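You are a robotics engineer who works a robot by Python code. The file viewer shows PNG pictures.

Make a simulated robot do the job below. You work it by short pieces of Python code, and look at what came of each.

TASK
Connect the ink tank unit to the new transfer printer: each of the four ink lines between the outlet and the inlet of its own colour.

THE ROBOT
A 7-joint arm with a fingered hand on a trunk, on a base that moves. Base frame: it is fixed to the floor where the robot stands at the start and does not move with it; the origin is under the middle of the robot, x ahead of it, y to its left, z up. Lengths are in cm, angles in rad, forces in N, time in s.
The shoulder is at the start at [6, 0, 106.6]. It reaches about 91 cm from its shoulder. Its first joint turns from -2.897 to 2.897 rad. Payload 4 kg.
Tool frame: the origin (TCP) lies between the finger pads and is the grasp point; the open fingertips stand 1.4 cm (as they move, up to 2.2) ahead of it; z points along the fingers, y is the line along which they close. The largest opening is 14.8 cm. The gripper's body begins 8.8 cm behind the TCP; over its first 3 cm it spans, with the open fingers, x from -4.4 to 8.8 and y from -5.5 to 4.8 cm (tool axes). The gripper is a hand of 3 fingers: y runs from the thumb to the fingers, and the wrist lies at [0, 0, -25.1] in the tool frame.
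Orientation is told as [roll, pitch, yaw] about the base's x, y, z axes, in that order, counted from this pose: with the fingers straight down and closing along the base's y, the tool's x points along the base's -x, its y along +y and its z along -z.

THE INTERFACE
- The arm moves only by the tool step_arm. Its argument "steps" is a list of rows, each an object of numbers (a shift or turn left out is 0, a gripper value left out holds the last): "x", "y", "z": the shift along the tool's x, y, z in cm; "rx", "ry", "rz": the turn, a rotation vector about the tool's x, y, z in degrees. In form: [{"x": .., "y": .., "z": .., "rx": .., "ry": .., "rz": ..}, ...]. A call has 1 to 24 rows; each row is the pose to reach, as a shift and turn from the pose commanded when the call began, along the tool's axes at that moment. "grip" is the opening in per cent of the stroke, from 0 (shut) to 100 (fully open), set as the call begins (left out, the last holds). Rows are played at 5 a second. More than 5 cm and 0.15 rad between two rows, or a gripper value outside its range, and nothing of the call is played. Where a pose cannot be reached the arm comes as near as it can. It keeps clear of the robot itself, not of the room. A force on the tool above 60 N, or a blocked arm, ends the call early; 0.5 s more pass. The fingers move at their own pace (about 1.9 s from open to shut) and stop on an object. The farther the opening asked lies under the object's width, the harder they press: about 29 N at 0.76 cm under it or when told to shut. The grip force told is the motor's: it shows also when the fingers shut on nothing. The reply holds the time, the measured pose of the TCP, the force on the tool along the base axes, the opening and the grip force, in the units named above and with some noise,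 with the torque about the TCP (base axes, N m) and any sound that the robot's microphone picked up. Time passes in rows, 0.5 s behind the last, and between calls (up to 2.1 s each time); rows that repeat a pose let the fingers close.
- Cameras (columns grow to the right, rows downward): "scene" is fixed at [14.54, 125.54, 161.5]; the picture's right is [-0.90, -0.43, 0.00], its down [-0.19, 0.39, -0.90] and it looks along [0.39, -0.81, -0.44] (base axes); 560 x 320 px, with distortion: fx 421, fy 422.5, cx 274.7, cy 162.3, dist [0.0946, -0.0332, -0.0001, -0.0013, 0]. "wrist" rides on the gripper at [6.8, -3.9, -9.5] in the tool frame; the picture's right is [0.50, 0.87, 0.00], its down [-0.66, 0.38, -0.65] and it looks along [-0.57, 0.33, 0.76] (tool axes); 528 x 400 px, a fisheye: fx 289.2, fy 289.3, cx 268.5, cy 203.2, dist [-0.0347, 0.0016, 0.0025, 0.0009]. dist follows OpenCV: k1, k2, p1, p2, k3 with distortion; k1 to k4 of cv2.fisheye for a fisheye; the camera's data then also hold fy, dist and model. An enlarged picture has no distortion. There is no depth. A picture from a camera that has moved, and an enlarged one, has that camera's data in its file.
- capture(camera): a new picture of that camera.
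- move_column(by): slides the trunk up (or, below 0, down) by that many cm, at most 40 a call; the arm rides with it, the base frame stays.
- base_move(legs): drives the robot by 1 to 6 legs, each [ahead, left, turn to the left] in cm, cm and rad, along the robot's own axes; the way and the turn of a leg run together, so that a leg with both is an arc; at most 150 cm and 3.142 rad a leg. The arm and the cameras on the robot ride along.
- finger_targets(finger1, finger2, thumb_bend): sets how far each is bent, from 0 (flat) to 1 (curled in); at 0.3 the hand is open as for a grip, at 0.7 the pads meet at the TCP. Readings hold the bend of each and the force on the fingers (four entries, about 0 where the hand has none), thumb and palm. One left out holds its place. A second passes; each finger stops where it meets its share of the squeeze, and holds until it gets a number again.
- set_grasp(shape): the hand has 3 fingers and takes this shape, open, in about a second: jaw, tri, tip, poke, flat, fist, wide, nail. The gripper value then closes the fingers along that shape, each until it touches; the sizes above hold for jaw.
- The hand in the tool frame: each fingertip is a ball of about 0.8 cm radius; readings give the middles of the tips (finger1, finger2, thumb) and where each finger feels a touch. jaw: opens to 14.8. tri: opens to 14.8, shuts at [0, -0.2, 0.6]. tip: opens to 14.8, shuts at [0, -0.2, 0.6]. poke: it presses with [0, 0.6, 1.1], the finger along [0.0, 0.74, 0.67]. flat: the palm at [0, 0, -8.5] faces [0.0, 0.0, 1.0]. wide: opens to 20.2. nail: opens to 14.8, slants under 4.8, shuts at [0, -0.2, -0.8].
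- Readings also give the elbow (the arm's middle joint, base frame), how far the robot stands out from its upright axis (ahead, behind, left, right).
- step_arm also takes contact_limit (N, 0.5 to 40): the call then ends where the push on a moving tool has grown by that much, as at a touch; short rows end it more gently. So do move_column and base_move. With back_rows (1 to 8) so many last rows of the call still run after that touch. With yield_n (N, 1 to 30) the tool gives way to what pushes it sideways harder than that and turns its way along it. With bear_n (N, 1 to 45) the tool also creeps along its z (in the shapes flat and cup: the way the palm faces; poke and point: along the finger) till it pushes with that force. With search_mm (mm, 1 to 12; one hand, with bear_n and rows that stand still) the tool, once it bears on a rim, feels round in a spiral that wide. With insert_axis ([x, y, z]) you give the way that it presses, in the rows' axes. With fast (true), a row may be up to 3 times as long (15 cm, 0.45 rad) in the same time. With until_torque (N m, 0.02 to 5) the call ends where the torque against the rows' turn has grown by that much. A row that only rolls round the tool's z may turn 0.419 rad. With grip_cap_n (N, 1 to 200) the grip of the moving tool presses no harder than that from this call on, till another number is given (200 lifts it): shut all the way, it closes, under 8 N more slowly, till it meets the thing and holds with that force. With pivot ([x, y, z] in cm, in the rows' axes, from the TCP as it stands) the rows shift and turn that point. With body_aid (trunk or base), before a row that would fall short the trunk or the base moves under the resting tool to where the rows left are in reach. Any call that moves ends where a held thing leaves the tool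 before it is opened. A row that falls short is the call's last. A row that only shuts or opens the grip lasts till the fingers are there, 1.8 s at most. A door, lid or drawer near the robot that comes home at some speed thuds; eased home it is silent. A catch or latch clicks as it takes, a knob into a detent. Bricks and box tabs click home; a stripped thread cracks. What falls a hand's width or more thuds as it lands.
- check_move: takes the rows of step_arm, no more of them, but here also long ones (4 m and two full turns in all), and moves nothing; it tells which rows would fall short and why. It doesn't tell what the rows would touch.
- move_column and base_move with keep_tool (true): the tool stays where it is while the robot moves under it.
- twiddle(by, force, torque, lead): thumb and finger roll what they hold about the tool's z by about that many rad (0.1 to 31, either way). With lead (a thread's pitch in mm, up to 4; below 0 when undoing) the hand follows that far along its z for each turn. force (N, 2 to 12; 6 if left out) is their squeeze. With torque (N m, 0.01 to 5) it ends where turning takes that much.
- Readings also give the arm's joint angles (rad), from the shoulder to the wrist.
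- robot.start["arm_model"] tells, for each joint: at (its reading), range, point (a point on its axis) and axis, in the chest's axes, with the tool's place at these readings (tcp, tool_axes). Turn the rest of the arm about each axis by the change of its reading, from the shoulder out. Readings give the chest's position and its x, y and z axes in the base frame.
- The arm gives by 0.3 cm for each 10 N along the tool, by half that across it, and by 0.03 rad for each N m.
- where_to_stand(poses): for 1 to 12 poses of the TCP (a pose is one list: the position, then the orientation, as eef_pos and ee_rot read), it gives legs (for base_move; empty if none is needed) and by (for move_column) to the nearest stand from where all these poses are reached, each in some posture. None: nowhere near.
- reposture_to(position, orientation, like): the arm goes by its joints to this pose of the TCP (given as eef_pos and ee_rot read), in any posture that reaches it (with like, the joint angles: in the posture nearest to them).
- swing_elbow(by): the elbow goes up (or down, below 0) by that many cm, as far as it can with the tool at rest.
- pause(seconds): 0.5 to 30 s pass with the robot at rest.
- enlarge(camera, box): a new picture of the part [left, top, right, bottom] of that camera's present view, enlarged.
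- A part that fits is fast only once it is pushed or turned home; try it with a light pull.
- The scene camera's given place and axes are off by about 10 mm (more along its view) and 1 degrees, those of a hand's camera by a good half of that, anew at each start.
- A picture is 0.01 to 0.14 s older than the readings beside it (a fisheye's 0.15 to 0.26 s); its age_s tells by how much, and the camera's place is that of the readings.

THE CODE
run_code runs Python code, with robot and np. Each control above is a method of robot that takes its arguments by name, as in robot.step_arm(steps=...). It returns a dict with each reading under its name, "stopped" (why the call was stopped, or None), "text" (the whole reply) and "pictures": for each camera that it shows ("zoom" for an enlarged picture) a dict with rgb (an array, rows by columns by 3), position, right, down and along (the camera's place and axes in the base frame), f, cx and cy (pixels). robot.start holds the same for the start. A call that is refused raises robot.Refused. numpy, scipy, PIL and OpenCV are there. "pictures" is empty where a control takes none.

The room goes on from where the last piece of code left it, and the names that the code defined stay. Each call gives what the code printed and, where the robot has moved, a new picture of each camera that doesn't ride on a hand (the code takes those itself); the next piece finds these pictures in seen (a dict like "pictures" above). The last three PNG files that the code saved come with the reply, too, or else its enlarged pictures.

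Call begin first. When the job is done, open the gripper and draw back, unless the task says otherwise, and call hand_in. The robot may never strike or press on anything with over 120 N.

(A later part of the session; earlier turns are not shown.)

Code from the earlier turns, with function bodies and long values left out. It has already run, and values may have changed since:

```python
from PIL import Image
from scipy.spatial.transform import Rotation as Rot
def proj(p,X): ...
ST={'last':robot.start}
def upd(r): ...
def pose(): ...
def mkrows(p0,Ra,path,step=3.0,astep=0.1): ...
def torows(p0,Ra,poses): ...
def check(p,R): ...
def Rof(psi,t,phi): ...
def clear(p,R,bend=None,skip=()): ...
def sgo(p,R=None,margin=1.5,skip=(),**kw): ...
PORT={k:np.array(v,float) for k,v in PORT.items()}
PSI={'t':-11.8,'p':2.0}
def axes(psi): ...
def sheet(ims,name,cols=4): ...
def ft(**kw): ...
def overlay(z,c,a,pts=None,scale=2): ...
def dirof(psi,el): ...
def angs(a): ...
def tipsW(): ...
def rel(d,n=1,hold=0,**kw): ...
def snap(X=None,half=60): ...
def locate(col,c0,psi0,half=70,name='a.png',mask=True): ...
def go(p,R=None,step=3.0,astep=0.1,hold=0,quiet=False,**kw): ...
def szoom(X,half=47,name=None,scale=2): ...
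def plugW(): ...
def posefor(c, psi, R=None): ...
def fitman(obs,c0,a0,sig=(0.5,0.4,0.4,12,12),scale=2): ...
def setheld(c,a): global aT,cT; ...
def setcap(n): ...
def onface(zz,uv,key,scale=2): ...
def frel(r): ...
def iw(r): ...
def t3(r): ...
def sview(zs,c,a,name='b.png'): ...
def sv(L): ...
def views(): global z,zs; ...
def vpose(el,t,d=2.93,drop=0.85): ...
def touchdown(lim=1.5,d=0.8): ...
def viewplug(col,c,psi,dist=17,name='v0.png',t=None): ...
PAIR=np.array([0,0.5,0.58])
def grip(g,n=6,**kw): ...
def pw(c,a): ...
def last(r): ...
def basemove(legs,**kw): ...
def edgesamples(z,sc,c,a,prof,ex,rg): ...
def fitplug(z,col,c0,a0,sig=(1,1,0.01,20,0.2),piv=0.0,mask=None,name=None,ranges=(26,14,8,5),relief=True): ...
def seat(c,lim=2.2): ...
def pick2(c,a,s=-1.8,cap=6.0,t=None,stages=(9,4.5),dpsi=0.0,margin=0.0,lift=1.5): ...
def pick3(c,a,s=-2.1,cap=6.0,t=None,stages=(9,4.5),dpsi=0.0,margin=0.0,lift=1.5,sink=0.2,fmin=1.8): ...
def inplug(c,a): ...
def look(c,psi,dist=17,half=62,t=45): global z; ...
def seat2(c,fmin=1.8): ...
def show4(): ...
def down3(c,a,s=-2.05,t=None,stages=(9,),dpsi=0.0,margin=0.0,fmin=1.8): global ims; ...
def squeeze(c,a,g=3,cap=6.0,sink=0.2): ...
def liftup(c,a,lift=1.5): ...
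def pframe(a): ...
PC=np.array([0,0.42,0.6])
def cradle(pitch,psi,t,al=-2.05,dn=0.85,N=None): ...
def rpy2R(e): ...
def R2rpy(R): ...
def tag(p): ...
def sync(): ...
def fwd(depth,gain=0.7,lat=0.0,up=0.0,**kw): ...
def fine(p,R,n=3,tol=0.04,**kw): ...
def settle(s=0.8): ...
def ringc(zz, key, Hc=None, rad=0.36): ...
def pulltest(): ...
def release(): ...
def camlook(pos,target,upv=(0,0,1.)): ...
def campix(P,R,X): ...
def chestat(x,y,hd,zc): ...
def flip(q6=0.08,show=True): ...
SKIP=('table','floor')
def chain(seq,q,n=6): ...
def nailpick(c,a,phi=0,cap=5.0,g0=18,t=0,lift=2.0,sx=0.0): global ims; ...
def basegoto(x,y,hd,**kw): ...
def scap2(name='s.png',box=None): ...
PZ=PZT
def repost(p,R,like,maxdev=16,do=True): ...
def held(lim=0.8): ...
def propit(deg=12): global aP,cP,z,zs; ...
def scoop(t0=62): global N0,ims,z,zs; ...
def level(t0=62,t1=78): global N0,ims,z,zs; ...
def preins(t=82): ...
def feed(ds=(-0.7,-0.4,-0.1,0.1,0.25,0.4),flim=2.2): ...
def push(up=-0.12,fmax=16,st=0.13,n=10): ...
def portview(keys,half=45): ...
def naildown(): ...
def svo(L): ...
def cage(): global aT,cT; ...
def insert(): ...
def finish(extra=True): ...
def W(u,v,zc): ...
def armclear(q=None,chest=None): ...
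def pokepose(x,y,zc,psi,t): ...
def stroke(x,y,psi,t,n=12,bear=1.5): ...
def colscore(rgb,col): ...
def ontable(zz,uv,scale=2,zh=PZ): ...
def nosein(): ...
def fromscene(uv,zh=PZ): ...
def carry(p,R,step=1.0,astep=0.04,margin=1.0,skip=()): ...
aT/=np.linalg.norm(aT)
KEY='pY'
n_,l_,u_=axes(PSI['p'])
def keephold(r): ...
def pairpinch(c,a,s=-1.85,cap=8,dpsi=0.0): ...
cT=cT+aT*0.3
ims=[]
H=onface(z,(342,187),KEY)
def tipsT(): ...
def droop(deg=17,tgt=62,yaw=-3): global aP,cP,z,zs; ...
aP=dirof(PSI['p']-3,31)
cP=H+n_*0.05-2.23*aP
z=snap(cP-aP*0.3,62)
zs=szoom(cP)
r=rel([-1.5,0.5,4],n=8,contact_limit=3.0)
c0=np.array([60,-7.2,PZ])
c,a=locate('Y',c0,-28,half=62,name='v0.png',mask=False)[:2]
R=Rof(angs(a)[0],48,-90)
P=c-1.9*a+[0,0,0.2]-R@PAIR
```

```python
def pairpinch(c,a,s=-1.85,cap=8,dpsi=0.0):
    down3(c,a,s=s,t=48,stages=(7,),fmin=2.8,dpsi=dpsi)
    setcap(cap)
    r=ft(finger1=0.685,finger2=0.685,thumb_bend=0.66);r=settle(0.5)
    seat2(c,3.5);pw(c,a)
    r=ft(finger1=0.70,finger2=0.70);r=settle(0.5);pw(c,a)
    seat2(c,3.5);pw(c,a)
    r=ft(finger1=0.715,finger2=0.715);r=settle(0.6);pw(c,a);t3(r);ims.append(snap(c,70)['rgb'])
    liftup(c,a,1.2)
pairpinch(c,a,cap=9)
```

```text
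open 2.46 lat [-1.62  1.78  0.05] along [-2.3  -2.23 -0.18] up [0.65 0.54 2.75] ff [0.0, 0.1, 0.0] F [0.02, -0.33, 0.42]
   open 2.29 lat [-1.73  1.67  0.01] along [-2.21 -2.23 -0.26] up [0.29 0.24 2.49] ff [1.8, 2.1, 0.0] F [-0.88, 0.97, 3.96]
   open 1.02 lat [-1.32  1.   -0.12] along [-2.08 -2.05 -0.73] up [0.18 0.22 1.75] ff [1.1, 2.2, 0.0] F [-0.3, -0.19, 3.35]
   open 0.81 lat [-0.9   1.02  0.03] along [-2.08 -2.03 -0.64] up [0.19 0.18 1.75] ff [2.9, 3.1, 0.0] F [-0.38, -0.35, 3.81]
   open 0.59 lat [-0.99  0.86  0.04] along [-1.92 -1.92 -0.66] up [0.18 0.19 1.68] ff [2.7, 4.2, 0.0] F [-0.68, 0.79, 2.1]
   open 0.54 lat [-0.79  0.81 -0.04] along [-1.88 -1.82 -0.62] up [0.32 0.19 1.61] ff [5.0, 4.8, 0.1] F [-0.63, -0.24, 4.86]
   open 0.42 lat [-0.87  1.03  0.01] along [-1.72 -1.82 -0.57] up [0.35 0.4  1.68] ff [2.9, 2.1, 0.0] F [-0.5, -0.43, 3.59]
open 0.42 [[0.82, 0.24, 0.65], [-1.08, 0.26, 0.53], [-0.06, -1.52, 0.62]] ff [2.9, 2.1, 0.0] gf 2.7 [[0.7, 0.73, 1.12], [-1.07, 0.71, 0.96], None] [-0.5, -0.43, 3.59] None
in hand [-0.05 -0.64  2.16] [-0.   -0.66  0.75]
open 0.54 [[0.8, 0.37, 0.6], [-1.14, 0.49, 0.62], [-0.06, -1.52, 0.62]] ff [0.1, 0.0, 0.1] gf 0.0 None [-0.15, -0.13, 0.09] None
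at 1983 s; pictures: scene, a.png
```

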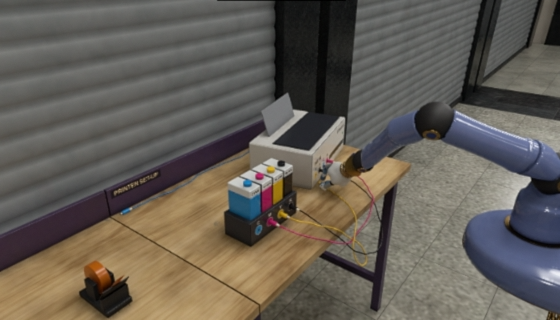

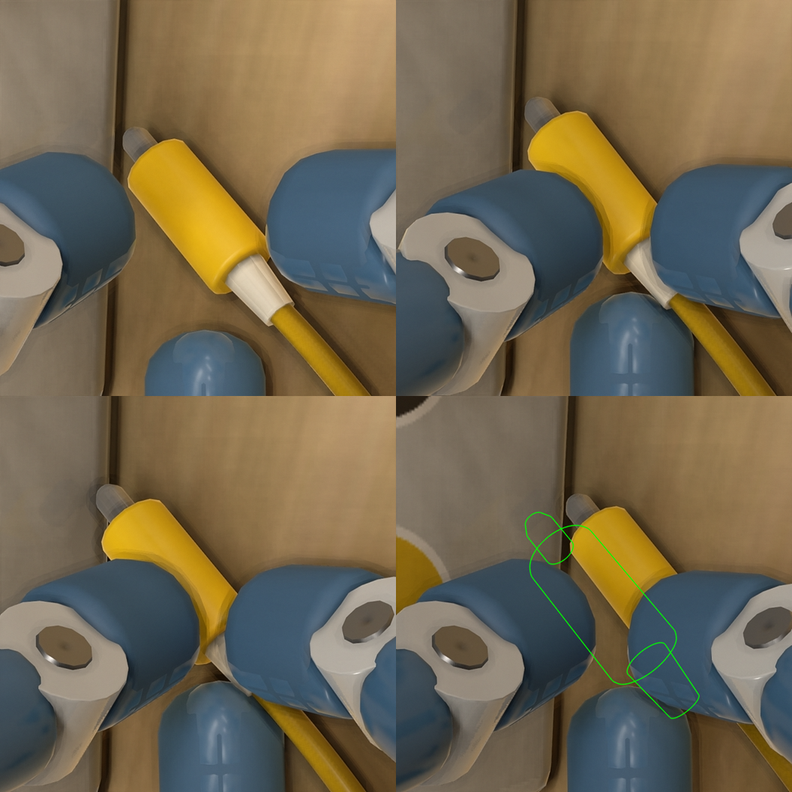

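```python
grip(16,5,grip_cap_n=200);rel([-1,0.5,3],n=3)
look(c,angs(a)[0],t=48)
c,a=locate('Y',c,angs(a)[0],half=62,name='v0.png',mask=False)[:2];print(c,angs(a))
def pairpinch(c,a,s=-1.85,cap=8,dpsi=0.0):
    down3(c,a,s=s,t=48,stages=(7,),fmin=2.8,dpsi=dpsi)
    setcap(cap)
    r=ft(finger1=0.685,finger2=0.685,thumb_bend=0.66);r=settle(0.5)
    seat2(c,3.0);pw(c,a)
    r=ft(finger1=0.70,finger2=0.70);r=settle(0.5);pw(c,a)
    if r['mean force'][2]>1.0: rel([0,0,0.04*r['mean force'][2]],n=2);settle(0.5);pw(c,a)
    r=ft(finger1=0.725,finger2=0.725);r=settle(0.6);pw(c,a);t3(r);ims.append(snap(c,70)['rgb'])
    liftup(c,a,1.2)
pairpinch(c,a,s=-1.95,cap=8)
```

```text
fit [61.24 -8.7  82.7 ] [-34.8    0.01] dx [-0.21 -0.04  0.    6.21  0.01] n [97, 19] med 0.72
[61.24 -8.7  82.7 ] [-34.8    0.01]
   open 2.32 lat [-1.75  1.69 -0.03] along [-2.01 -2.14 -0.13] up [0.8  0.76 3.02] ff [0.1, 0.1, 0.1] F [0.15, 0.07, -0.19]
   open 2.35 lat [-1.69  1.67 -0.01] along [-2.32 -2.53 -0.34] up [0.29 0.29 2.59] ff [3.2, 0.9, 0.0] F [0.57, -0.27, 3.57]
   open 0.98 lat [-1.3   1.   -0.12] along [-2.07 -2.   -0.77] up [0.2  0.33 1.78] ff [1.8, 1.1, 0.0] F [-0.02, 0.19, 2.98]
   open 0.84 lat [-1.02  0.93 -0.03] along [-2.1  -2.03 -0.67] up [0.37 0.4  1.93] ff [2.6, 2.5, 0.0] F [0.27, -0.2, 4.27]
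   open 0.59 lat [-1.    0.87 -0.06] along [-1.9  -1.92 -0.66] up [0.21 0.2  1.64] ff [2.2, 2.6, 0.0] F [0.1, 0.05, 1.6]
   open 0.6 lat [-1.02  0.85 -0.08] along [-1.88 -1.9  -0.63] up [0.23 0.22 1.66] ff [2.2, 2.6, 0.1] F [-0.06, 0.16, 1.16]
   open 0.61 lat [-1.    0.87 -0.06] along [-1.87 -1.89 -0.62] up [0.21 0.2  1.64] ff [1.9, 2.4, 0.0] F [0.04, 0.19, 0.12]
open 0.61 [[0.91, 0.4, 0.68], [-0.96, 0.43, 0.68], [-0.03, -1.49, 0.67]] ff [1.9, 2.4, 0.0] gf 2.0 [[0.34, 0.56, 0.9], [-0.28, 0.5, 1.03], None] [0.04, 0.19, 0.12] None
in hand [-0.08 -0.68  2.22] [ 0.   -0.66  0.75]
open 0.64 [[0.91, 0.4, 0.68], [-0.96, 0.43, 0.68], [-0.03, -1.49, 0.67]] ff [1.6, 2.0, 0.0] gf 2.1 [[0.3, 0.54, 0.88], [-0.29, 0.6, 0.99], None] [-0.62, 0.23, 0.35] None
at 2020 s; pictures: scene, v1.png, v0.png, a.png
```

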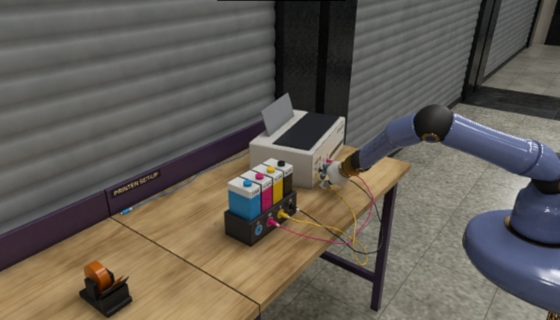

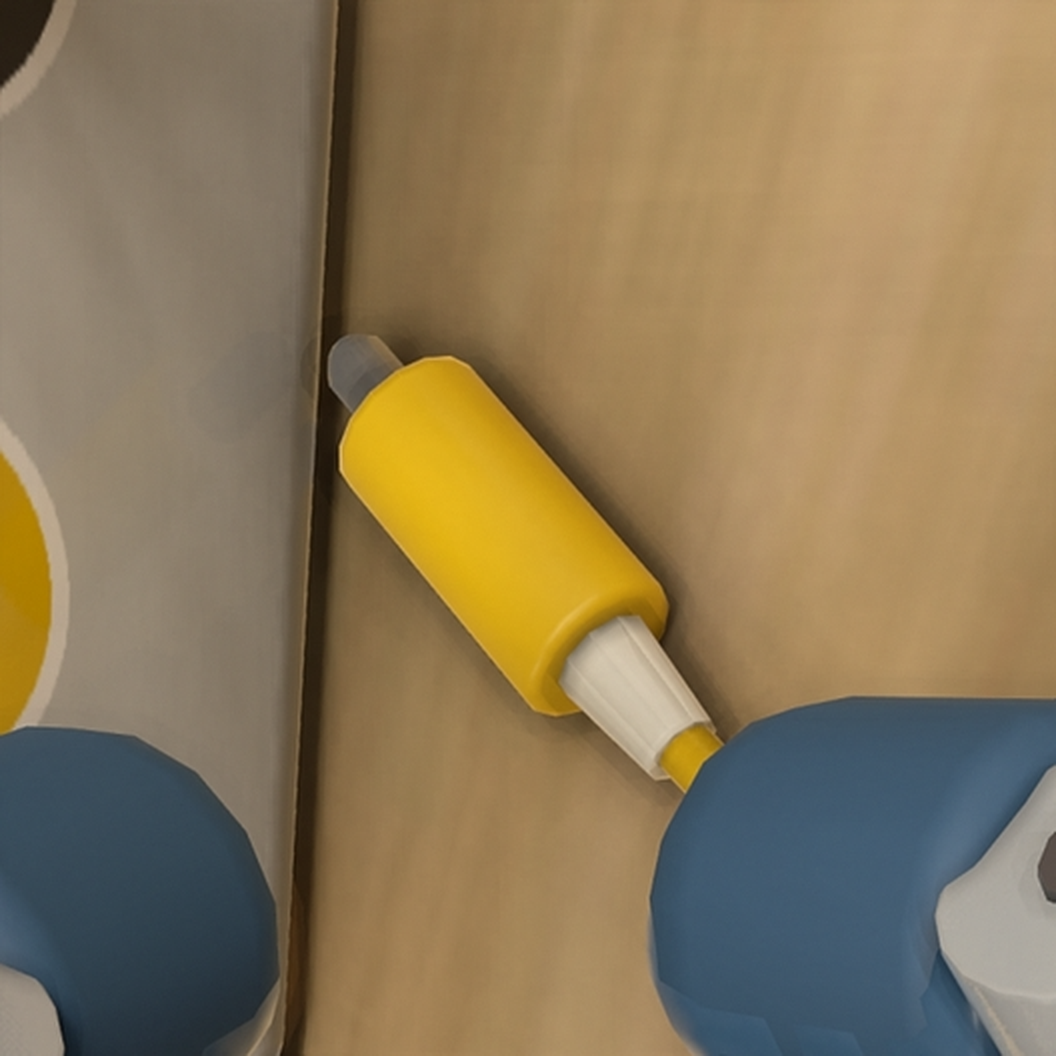

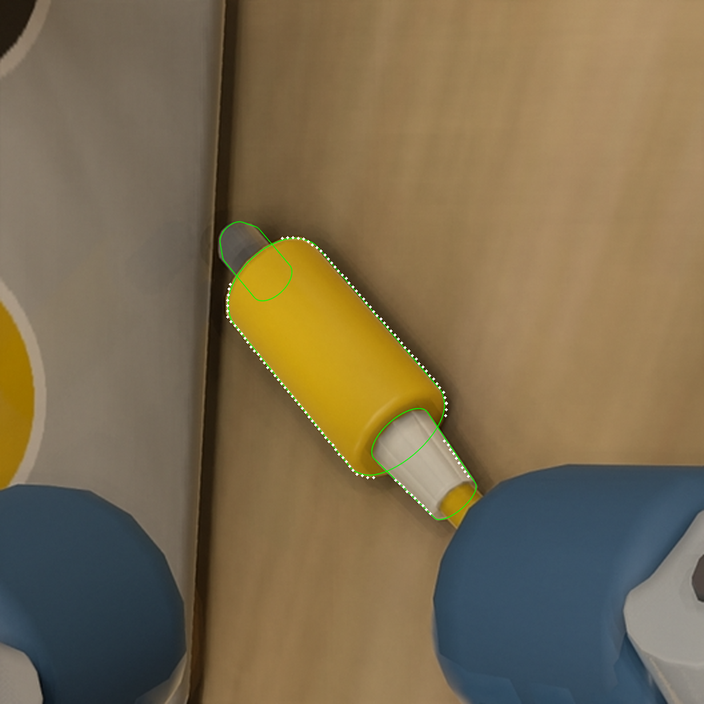

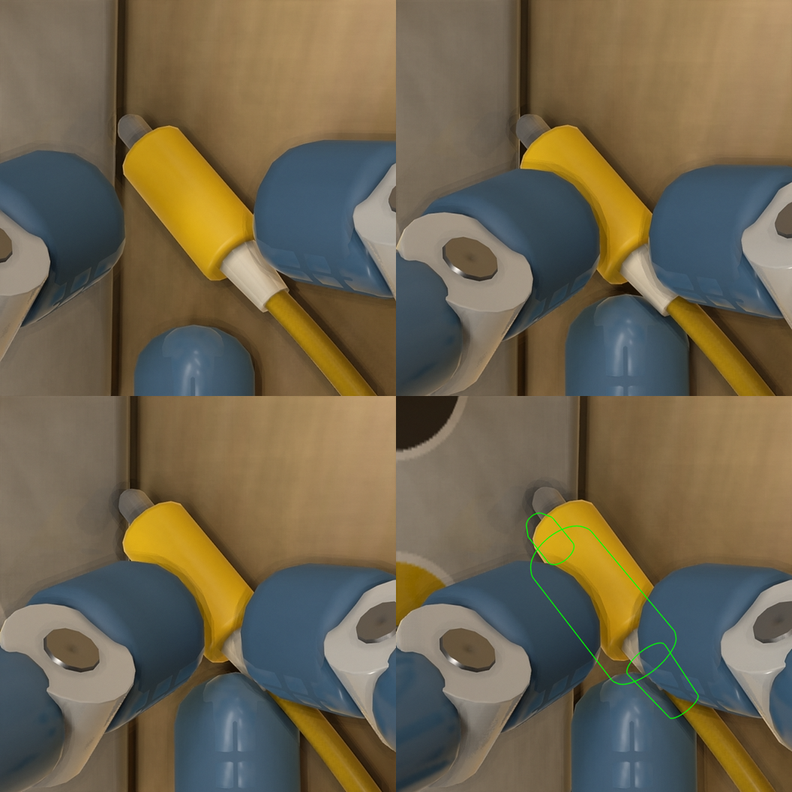

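```python
cT=cT+aT*0.35
c,a=plugW();r=rel(-a*1.0+[-0.5,0,0],n=4)
for cc,ps in (([59.0,-9,85.0],-18),([59.3,-9.6,87.3],0)):
    r=sgo(*posefor(cc,ps),step=0.5,astep=0.03,skip=('table',),quiet=True,margin=0.8);t3(r);assert min(r['finger forces'][:2])>1
Pn,Rn=posefor(H-n_*(2.23+1.4),PSI['p']+4)
r=go(Pn,Rn,step=0.5,astep=0.03,hold=3,quiet=True,contact_limit=3.0);t3(settle(0.6));views();print(plugW(),angs(plugW()[1]),r['joint angles'])
```

```text
open 0.65 [[0.91, 0.4, 0.68], [-0.96, 0.43, 0.68], [-0.03, -1.49, 0.67]] ff [1.6, 1.9, 0.1] gf 1.9 [[0.4, 0.52, 0.89], [-0.3, 0.59, 0.88], None] None None
open 0.59 [[0.91, 0.4, 0.68], [-0.96, 0.43, 0.68], [-0.03, -1.49, 0.67]] ff [1.6, 2.0, 0.0] gf 1.8 [[0.28, 0.54, 0.93], [-0.27, 0.58, 0.84], None] None None
open 0.6 [[0.91, 0.4, 0.68], [-0.96, 0.43, 0.68], [-0.03, -1.49, 0.67]] ff [1.7, 1.9, 0.0] gf 1.5 [[0.31, 0.55, 0.86], [-0.35, 0.59, 0.95], None] [0.18, 0.02, -0.4] None
(array([59.66, -8.09, 86.81]), array([1. , 0.1, 0. ])) [5.69 0.03] [0.031, 0.899, -0.442, 1.745, -1.019, -0.642, -2.22]
at 2029 s; pictures: scene, v0.png, b.png
```

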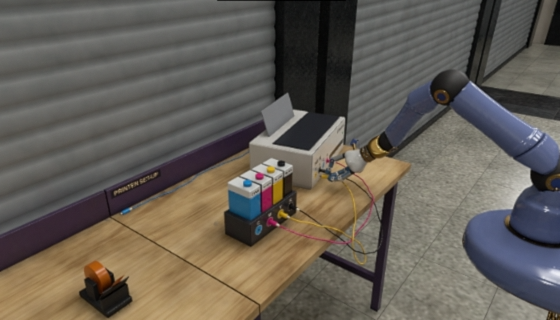

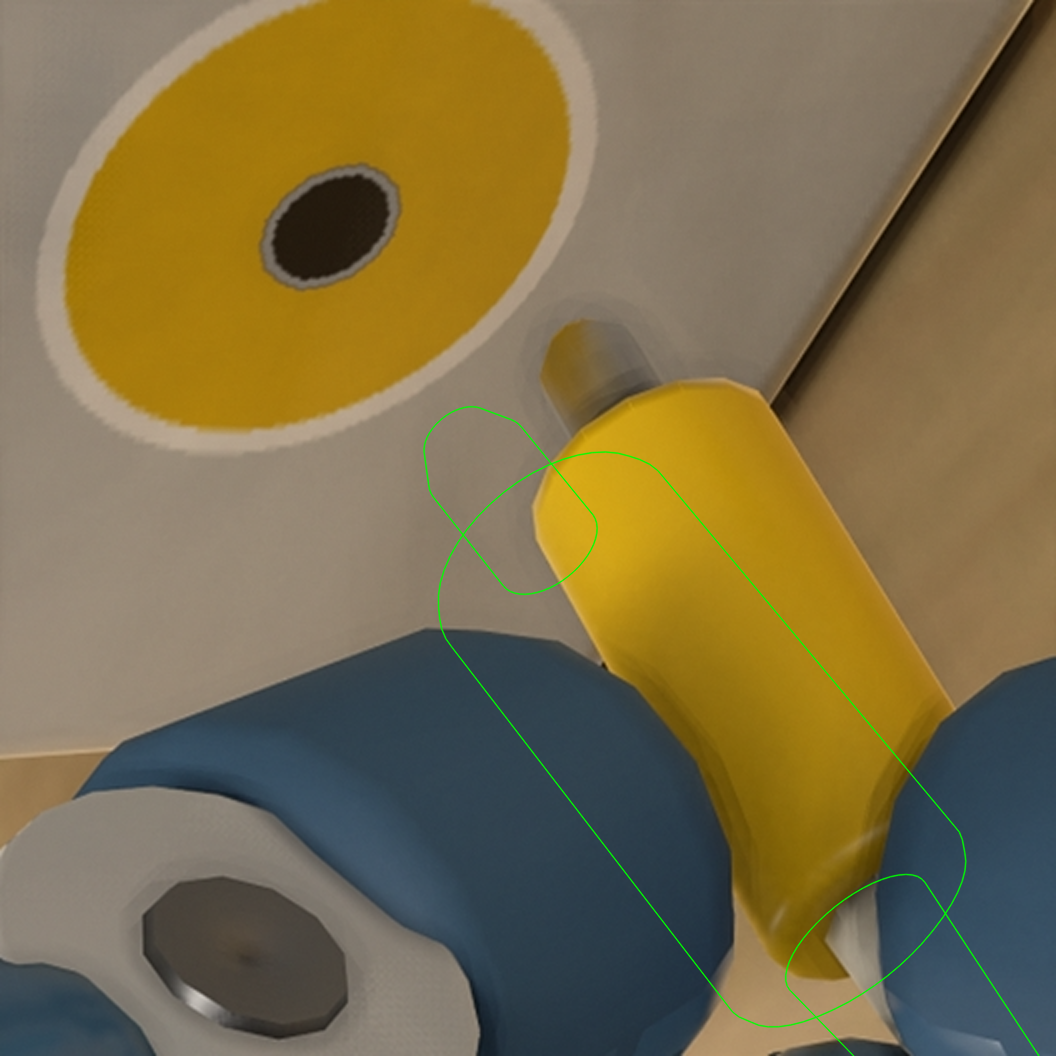

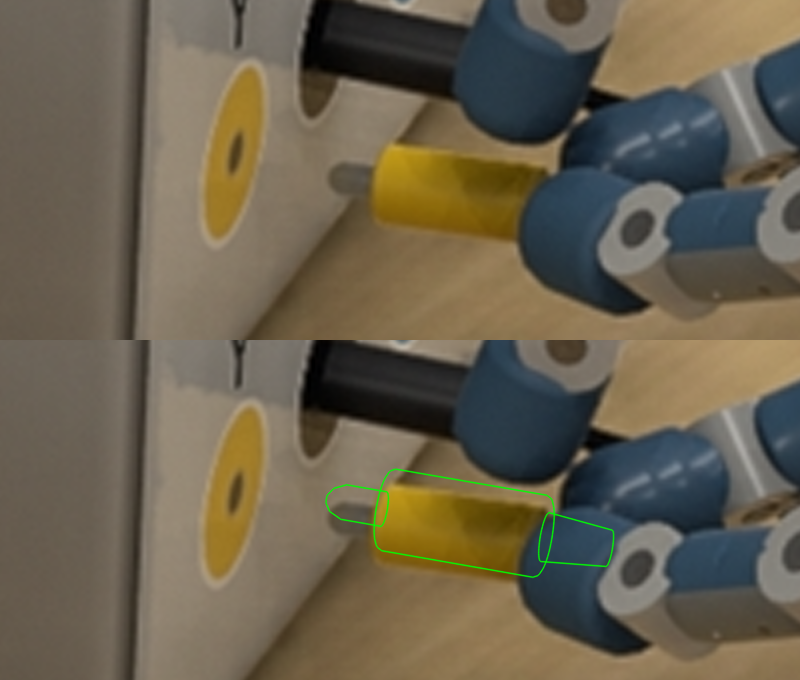

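```python
H=onface(z,(330,227),KEY);print(H,H-PORT[KEY])
off=(proj(zs,[H])[0]+.5)*2-.5-sv([(235,153)])[0];print(off)
c,a=fitman([(z,'B',[(533,510),(548,470),(537,540),(600,655),(736,888),(778,962),(682,381),(725,378),(760,392),(850,538),(950,700)],1.0),
 (z,'P',[(541,372),(555,335),(582,320),(620,327),(662,385),(573,430)],1.5),
 (zs,'B',svo([(392,145),(450,153),(545,168),(372,208),(380,223),(450,233),(515,240),(378,162)]),0.7),
 (zs,'P',svo([(329,178),(348,162),(348,196)]),1.0)],*plugW(),sig=(0.3,0.5,0.5,10,10))
setheld(c,a)
def nosein(flim=0.8,dpsi=0.0):
    nn=axes(PSI[KEY[0]])[0]
    P_,R_=posefor(H-nn*(2.23+0.8),PSI[KEY[0]]+dpsi);r=go(P_,R_,step=0.4,astep=0.03,hold=3,quiet=True);sync();iw(r)
    for d in (-0.5,-0.2,0.05,0.16,0.24,0.3):
        r=fwd(d,gain=0.7 if d<0.0 else 0.35)
        if frel(r)[0]<-flim or min(r['finger forces'][:2])<1:break
    settle(0.5);views()
nosein(0.9,dpsi=-2);print(angs(pose()[1][:,2]),frel(ST['last']))
```

```text
[63.4  -7.78 86.63] [-0.    0.    0.01]
[ 0.31 -1.04]
fit [59.77 -8.39 86.46] [-0.51 -5.05] dx [ 0.08  0.31 -0.35  6.21 -5.11] rms 1.03 sd [0.01 0.01 0.02 0.52 0.65]
in hand [ 0.23 -0.7   2.77] [ 0.11 -0.59  0.8 ]
tip [-0.79 -0.04 -0.09] F [-0.13 -0.35  0.3 ] ff [1.7, 1.9, 0.0] [[0.91, 0.4, 0.68], [-0.03, -1.49, 0.67]] None []
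tip [-0.52 -0.1  -0.1 ] F [-0.25  0.18 -0.22] ff [1.7, 1.9, 0.0] [[0.91, 0.4, 0.68], [-0.03, -1.49, 0.67]] None []
tip [-0.15  0.22 -0.05] F [ 0.17 -0.28 -0.17] ff [1.7, 1.7, 0.1] [[0.91, 0.4, 0.68], [-0.03, -1.49, 0.67]] None []
tip [ 0.04 -0.09 -0.03] F [ 0.1   0.13 -0.31] ff [1.6, 1.9, 0.1] [[0.91, 0.4, 0.68], [-0.03, -1.49, 0.67]] None []
tip [ 0.01 -0.15  0.02] F [-0.43  0.5   0.01] ff [1.7, 1.9, 0.0] [[0.91, 0.4, 0.68], [-0.03, -1.49, 0.67]] None []
tip [0.35 0.12 0.09] F [-2.41  0.18 -0.31] ff [2.0, 2.2, 0.0] [[0.89, 0.49, 0.66], [-0.03, -1.49, 0.67]] None []
[  5.58 -36.63] [-2.47  0.21 -0.65]
at 2036 s; pictures: scene, v0.png, b.png
```

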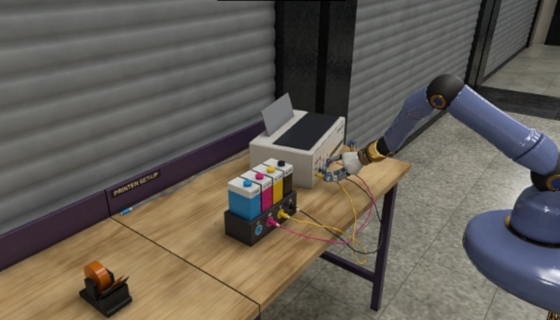

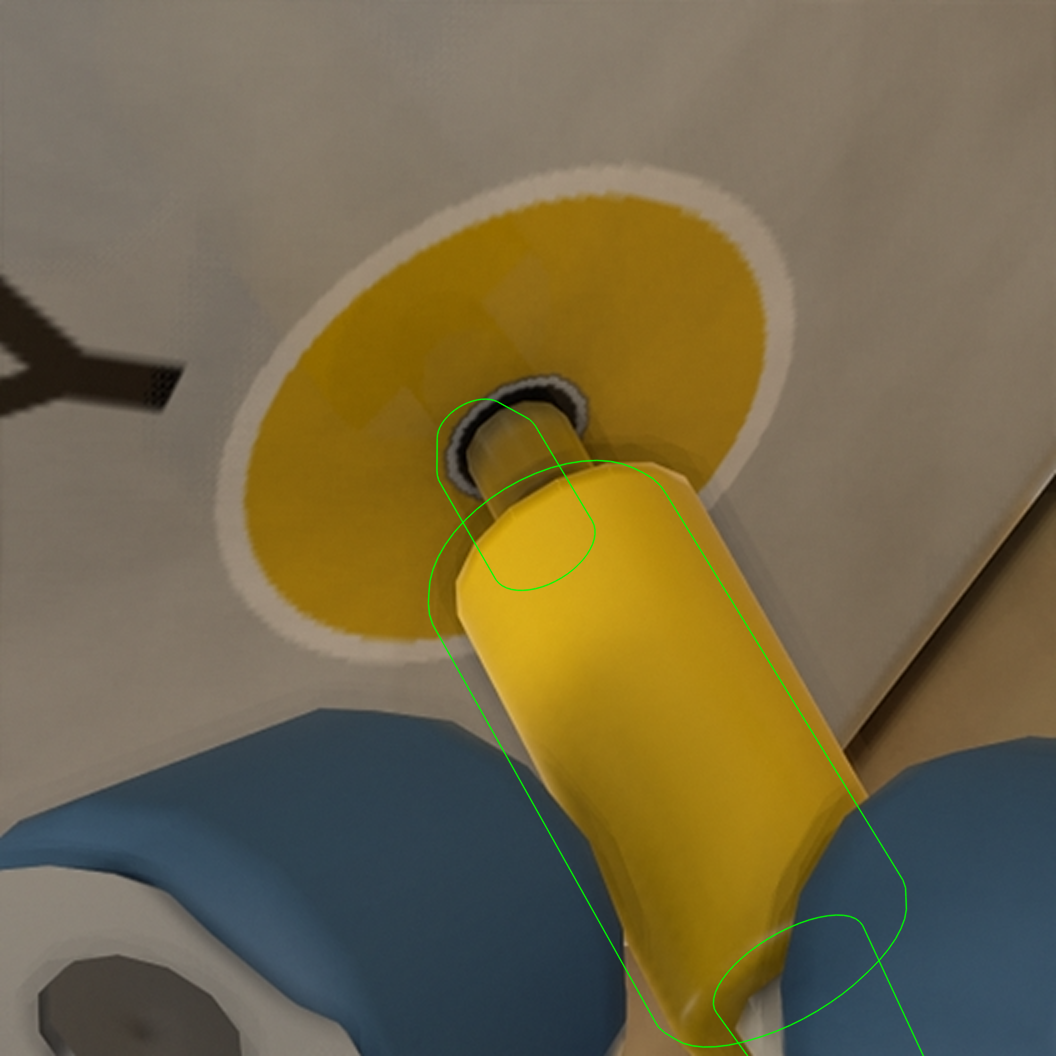

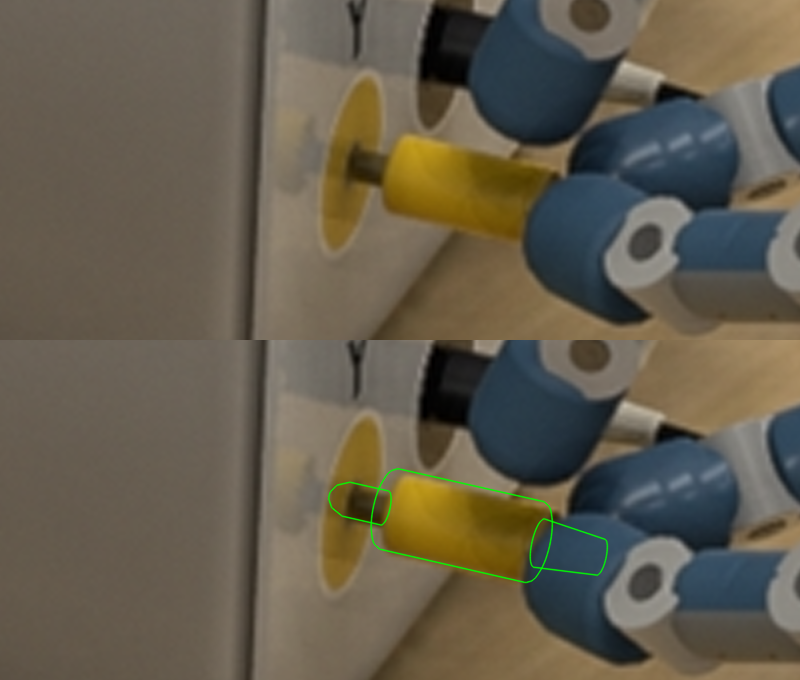

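```python
def droop(deg=15,yaw=-2,back=0.05):
    global cP,aP,z,zs
    nn,l,u=axes(PSI[KEY[0]]);P,R=sync();N=H+nn*0.12;way=[]
    for s in np.linspace(0,1,11)[1:]:
        D=Rot.from_euler('z',np.radians(yaw*s)).as_matrix()@Rot.from_rotvec(-l*np.radians(deg*s)).as_matrix()
        way.append((N+D@(P-N)-nn*back*min(1,3*s),D@R))
    print('clear',clear(*way[-1]))
    r=upd(robot.step_arm(steps=torows(P,R,way+[way[-1]]*2)));r=settle(0.5);t3(r)
    cP,aP=plugW();cP=H+nn*0.15-2.23*aP;inplug(cP,aP);print(angs(aP))
    pview()
def pview():
    global z,zs
    z=snap(cP-aP*0.3,62);Image.fromarray(overlay(z,cP,aP)).save('v0.png');zs=szoom(cP);sview(zs,cP,aP)
droop()
```

```text
clear (2.26, 'table', 14)
open 0.71 [[0.89, 0.49, 0.66], [-0.96, 0.43, 0.68], [-0.03, -1.49, 0.67]] ff [1.8, 1.9, 0.1] gf 1.8 [[0.3, 0.61, 0.88], [-0.32, 0.5, 0.96], None] [-0.69, 0.06, -0.37] None
tips in plug frame: along [-2.23 -2.38 -1.15] lat [-0.88  0.96  0.15] up [0.3  0.35 1.9 ]
[-2.37 14.9 ]
at 2039 s; pictures: scene, v0.png, b.png
```

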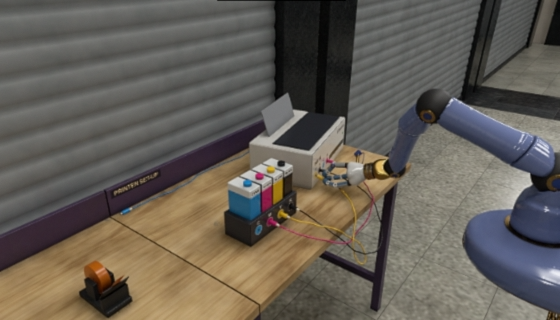

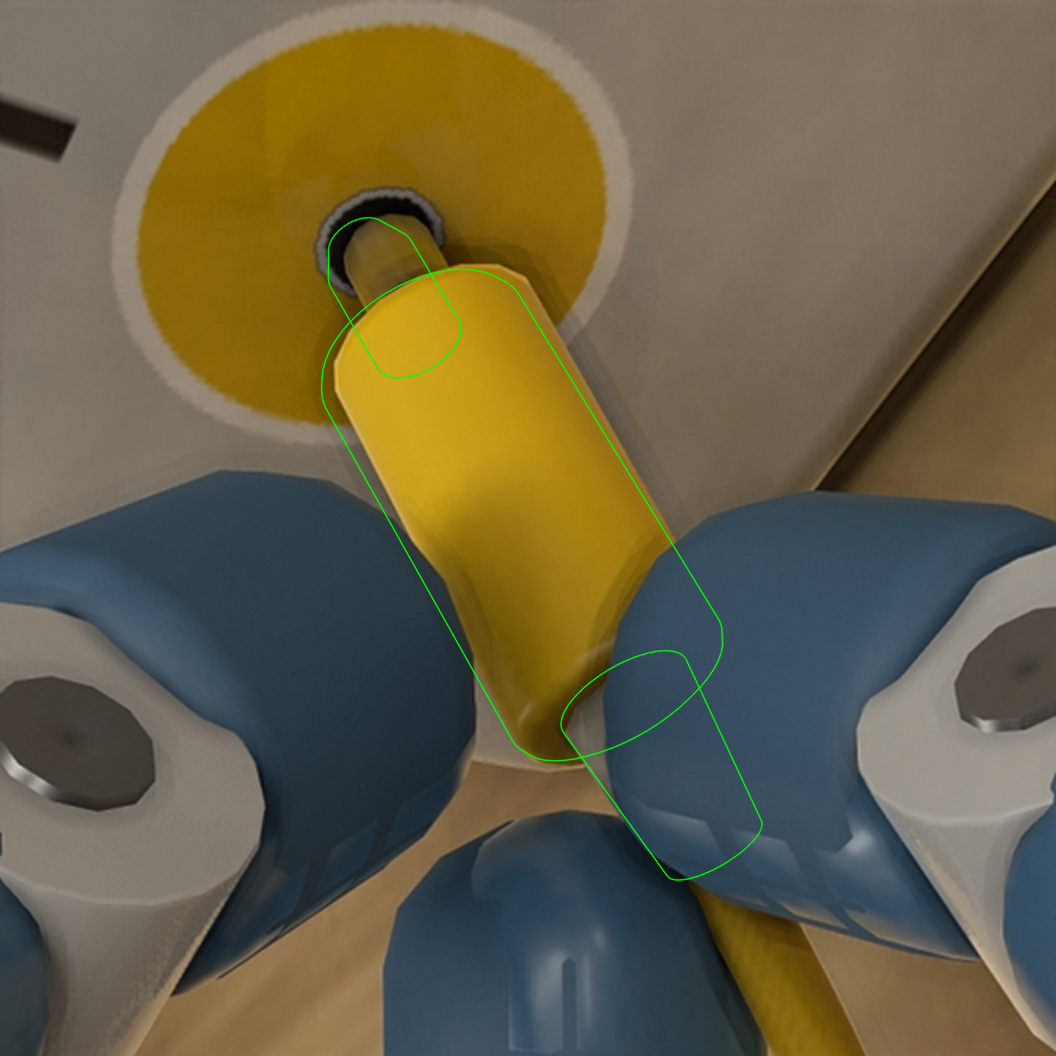

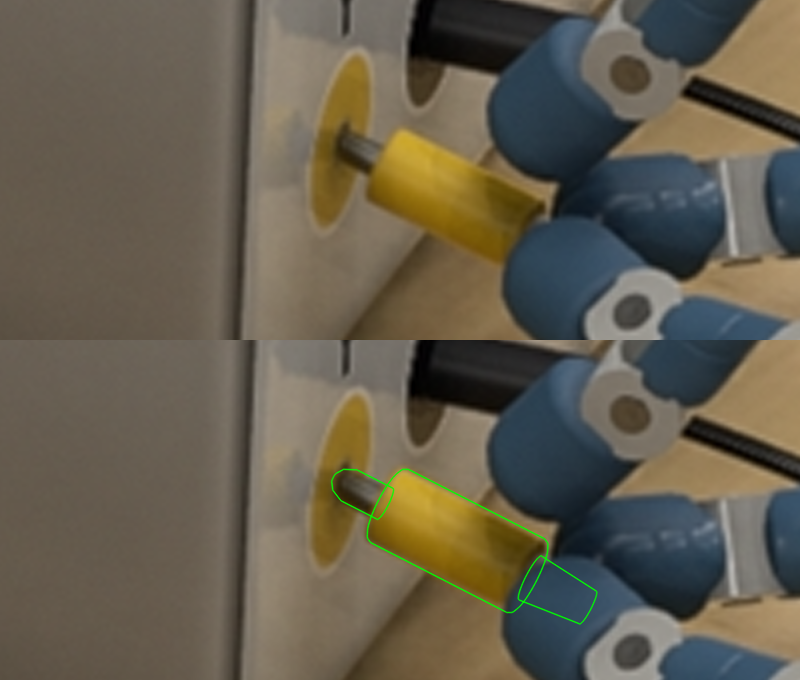

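```python
r=ft(finger1=0.670,finger2=0.670,thumb_bend=0.56);r=settle(0.5);t3(r);inplug(cP,aP);pview()
```

```text
open 2.67 [[1.15, 0.58, 0.6], [-1.2, 0.58, 0.6], [-0.11, -3.31, 0.69]] ff [0.0, 0.0, 0.0] gf 0.1 None [0.32, -0.52, 0.26] None
tips in plug frame: along [-2.27 -2.53 -0.04] lat [-1.15  1.18  0.35] up [0.26 0.27 3.34]
at 2041 s; pictures: scene, v0.png, b.png
```

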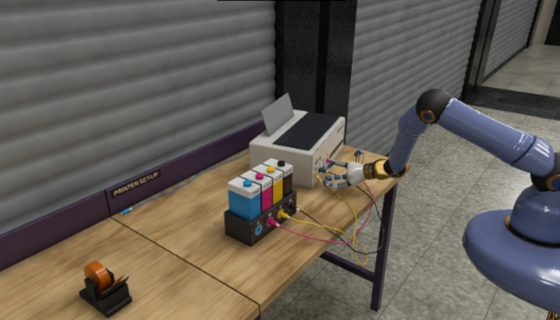

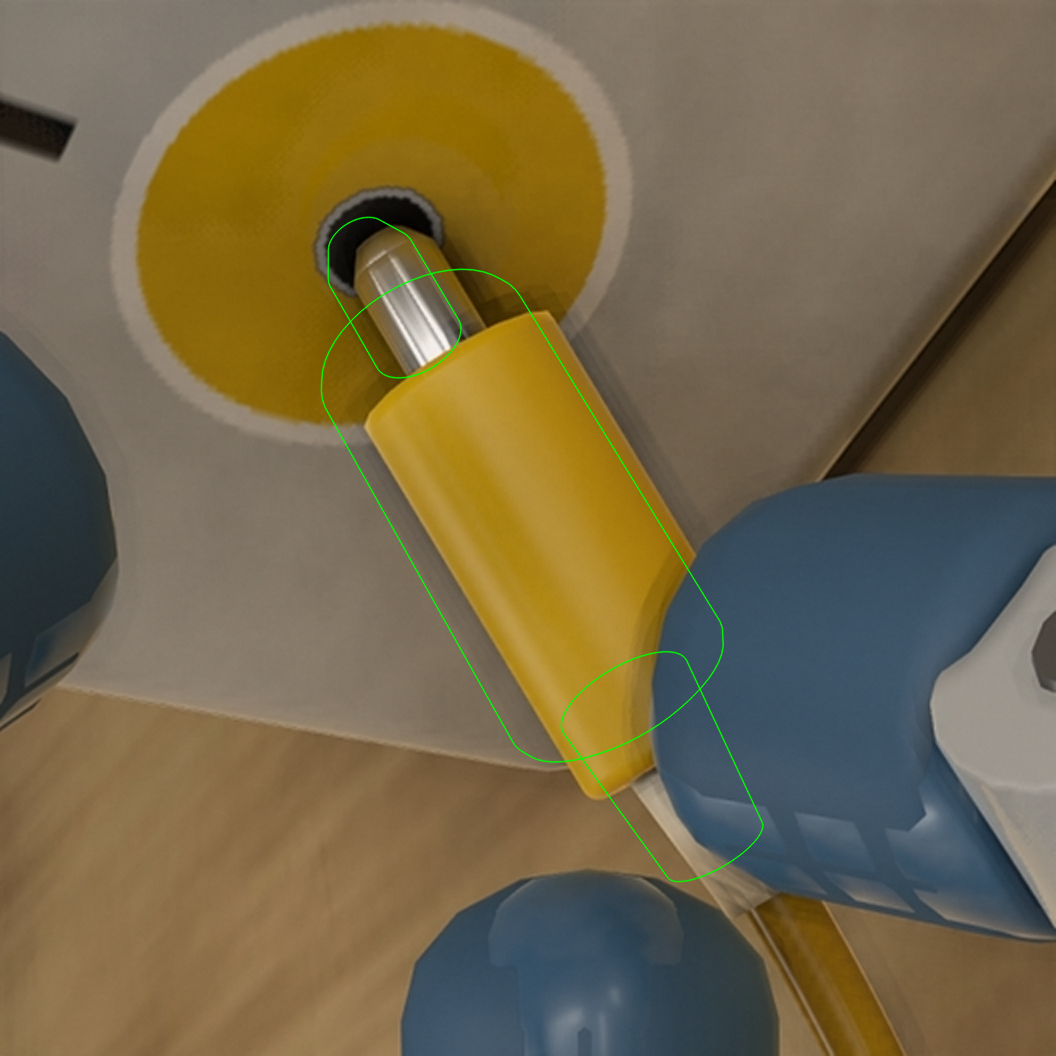

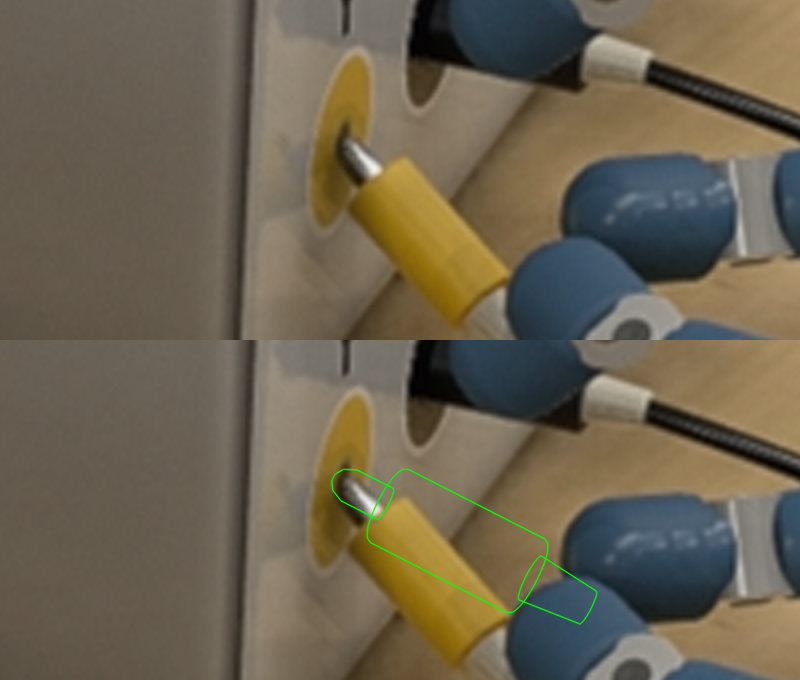

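```python
aP=dirof(PSI['p']-4,33);cP=H+n_*0.1-2.23*aP
cP,aP=fitman([(z,'B',[(365,426),(400,388),(470,340),(546,312),(620,435),(693,550),(450,565),(530,695),(590,795),(612,797)],1.0),
 (z,'P',[(355,275),(370,238),(397,225),(428,236),(485,325),(410,372)],1.0),
 (zs,'B',svo([(403,157),(455,217),(508,280),(350,203),(400,265),(455,325)]),0.7)],cP,aP,sig=(0.3,0.5,0.5,12,12))
print(cP+2.23*aP-H);inplug(cP,aP)
Image.fromarray(overlay(z,cP,aP)).save('v0.png');sview(zs,cP,aP)
for t0,dn in ((62,0.7),(64,0.7),(66,0.8)):
    lp,upv=pframe(aP);Rs=Rof(PSI['p'],t0,-90);Pt=cP-2.05*aP-dn*upv-Rs@PC
    print(t0,clear(Pt,Rs,bend=[0.655,0.655,0.52]),clear(Pt,Rs,bend=[0.655,0.655,0.52],skip=SKIP),(Pt+Rs@[0,-4.13,0.6]-cP)@np.array([aP,upv]).T)
```

```text
fit [61.61 -7.3  85.37] [-20.34  33.52] dx [-0.05 -0.4  -0.02 14.98  1.87] rms 1.68 sd [0.02 0.02 0.03 0.69 1.01]
[-0.04 -0.16 -0.03]
tips in plug frame: along [-1.36 -2.2   1.29] lat [-2.23 -0.09 -0.39] up [1.32 1.81 3.82]
62 (0.35, 'table', 5) (0.58, 'printer', 17) [1.82 1.56]
64 (0.26, 'table', 8) (0.73, 'printer', 17) [1.75 1.69]
66 (0.02, 'table', 8) (0.82, 'printer', 17) [1.68 1.72]
at 2041 s; pictures: v0.png, b.png
```

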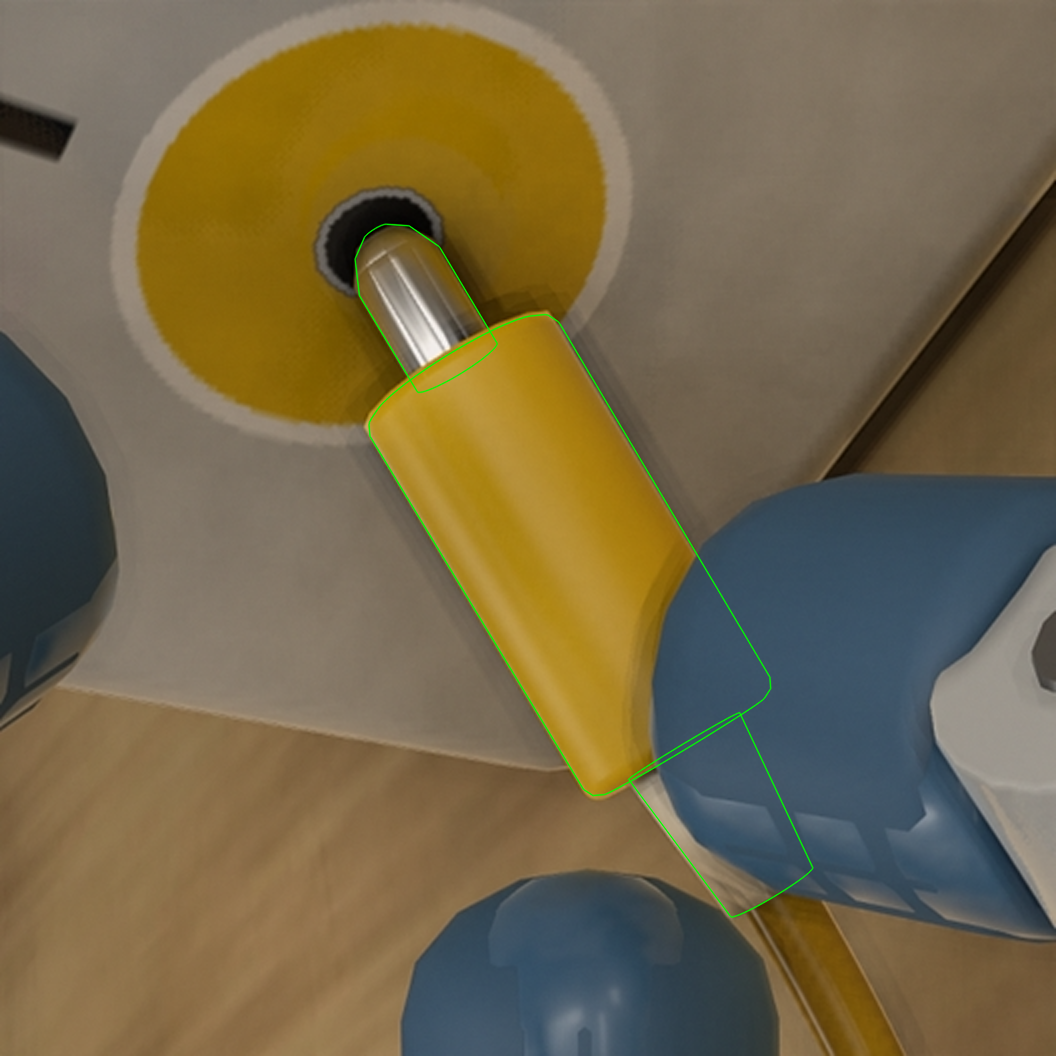

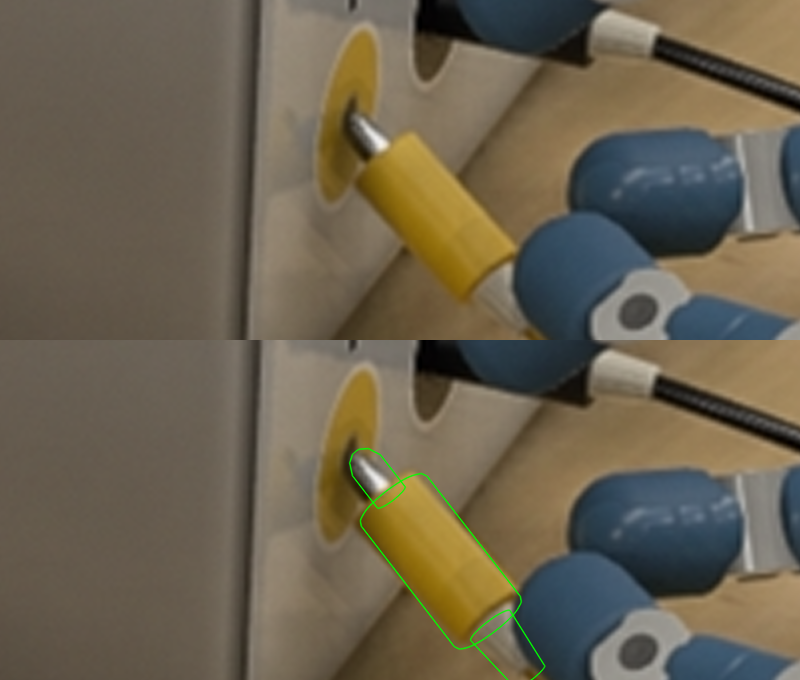

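```python
def scoop2(t0=63,dn=0.75,al=-2.0,hp=None,bend=0.652,th=0.53):
    global ims
    hp=angs(aP)[0]*0.75+PSI[KEY[0]]*0.25 if hp is None else hp
    lp,upv=pframe(aP);Rs=Rof(hp,t0,-90);Pt=cP+al*aP-dn*upv-Rs@PC
    print('clear',clear(Pt,Rs,bend=[bend,bend,th]),clear(Pt,Rs,bend=[bend,bend,th],skip=SKIP))
    r=ft(finger1=bend,finger2=bend,thumb_bend=th);P,R=sync()
    Pm=Pt+2.0*upv
    way=mkrows(P,R,[(Pm,Rs)],0.35,0.04)+[(Pm,Rs)]+mkrows(Pm,Rs,[(Pt+0.15*upv,Rs)],0.4,0.04)+[(Pt+0.15*upv,Rs)]*2
    print(len(way));r=upd(robot.step_arm(steps=torows(P,R,way[:24])));sync();inplug(cP,aP)
    ims=[snap(cP-aP,70)['rgb']]
    r=go(Pt,Rs,step=0.2,hold=1,quiet=True);sync();inplug(cP,aP);t3(r)
    r=ft(finger1=0.70,finger2=0.70);r=settle(0.5);inplug(cP,aP);t3(r);ims.append(snap(cP-aP,70)['rgb'])
    sheet(ims,'a.png',2);szoom(cP,47,'b.png')
scoop2()
```

```text
clear (0.31, 'table', 5) (0.76, 'printer', 17)
17
tips in plug frame: along [-2.07 -2.47  1.82] lat [-1.51  1.48  0.2 ] up [-0.69 -0.64  1.63]
tips in plug frame: along [-2.16 -2.56  1.74] lat [-1.48  1.52  0.24] up [-0.96 -0.91  1.36]
open 3.46 [[1.51, 0.73, 0.6], [-1.51, 0.93, 0.61], [-0.01, -3.87, 0.63]] ff [0.1, 0.0, 0.0] gf 0.0 None None None
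tips in plug frame: along [-1.96 -2.06  1.72] lat [-0.74  0.73  0.23] up [-0.76 -0.75  1.35]
open 2.9 [[0.78, 0.41, 0.59], [-0.69, 0.43, 0.65], [-0.01, -3.87, 0.63]] ff [0.1, 0.1, 0.1] gf 0.1 None [-0.05, 0.25, -0.28] None
at 2048 s; pictures: scene, a.png, b.png
```

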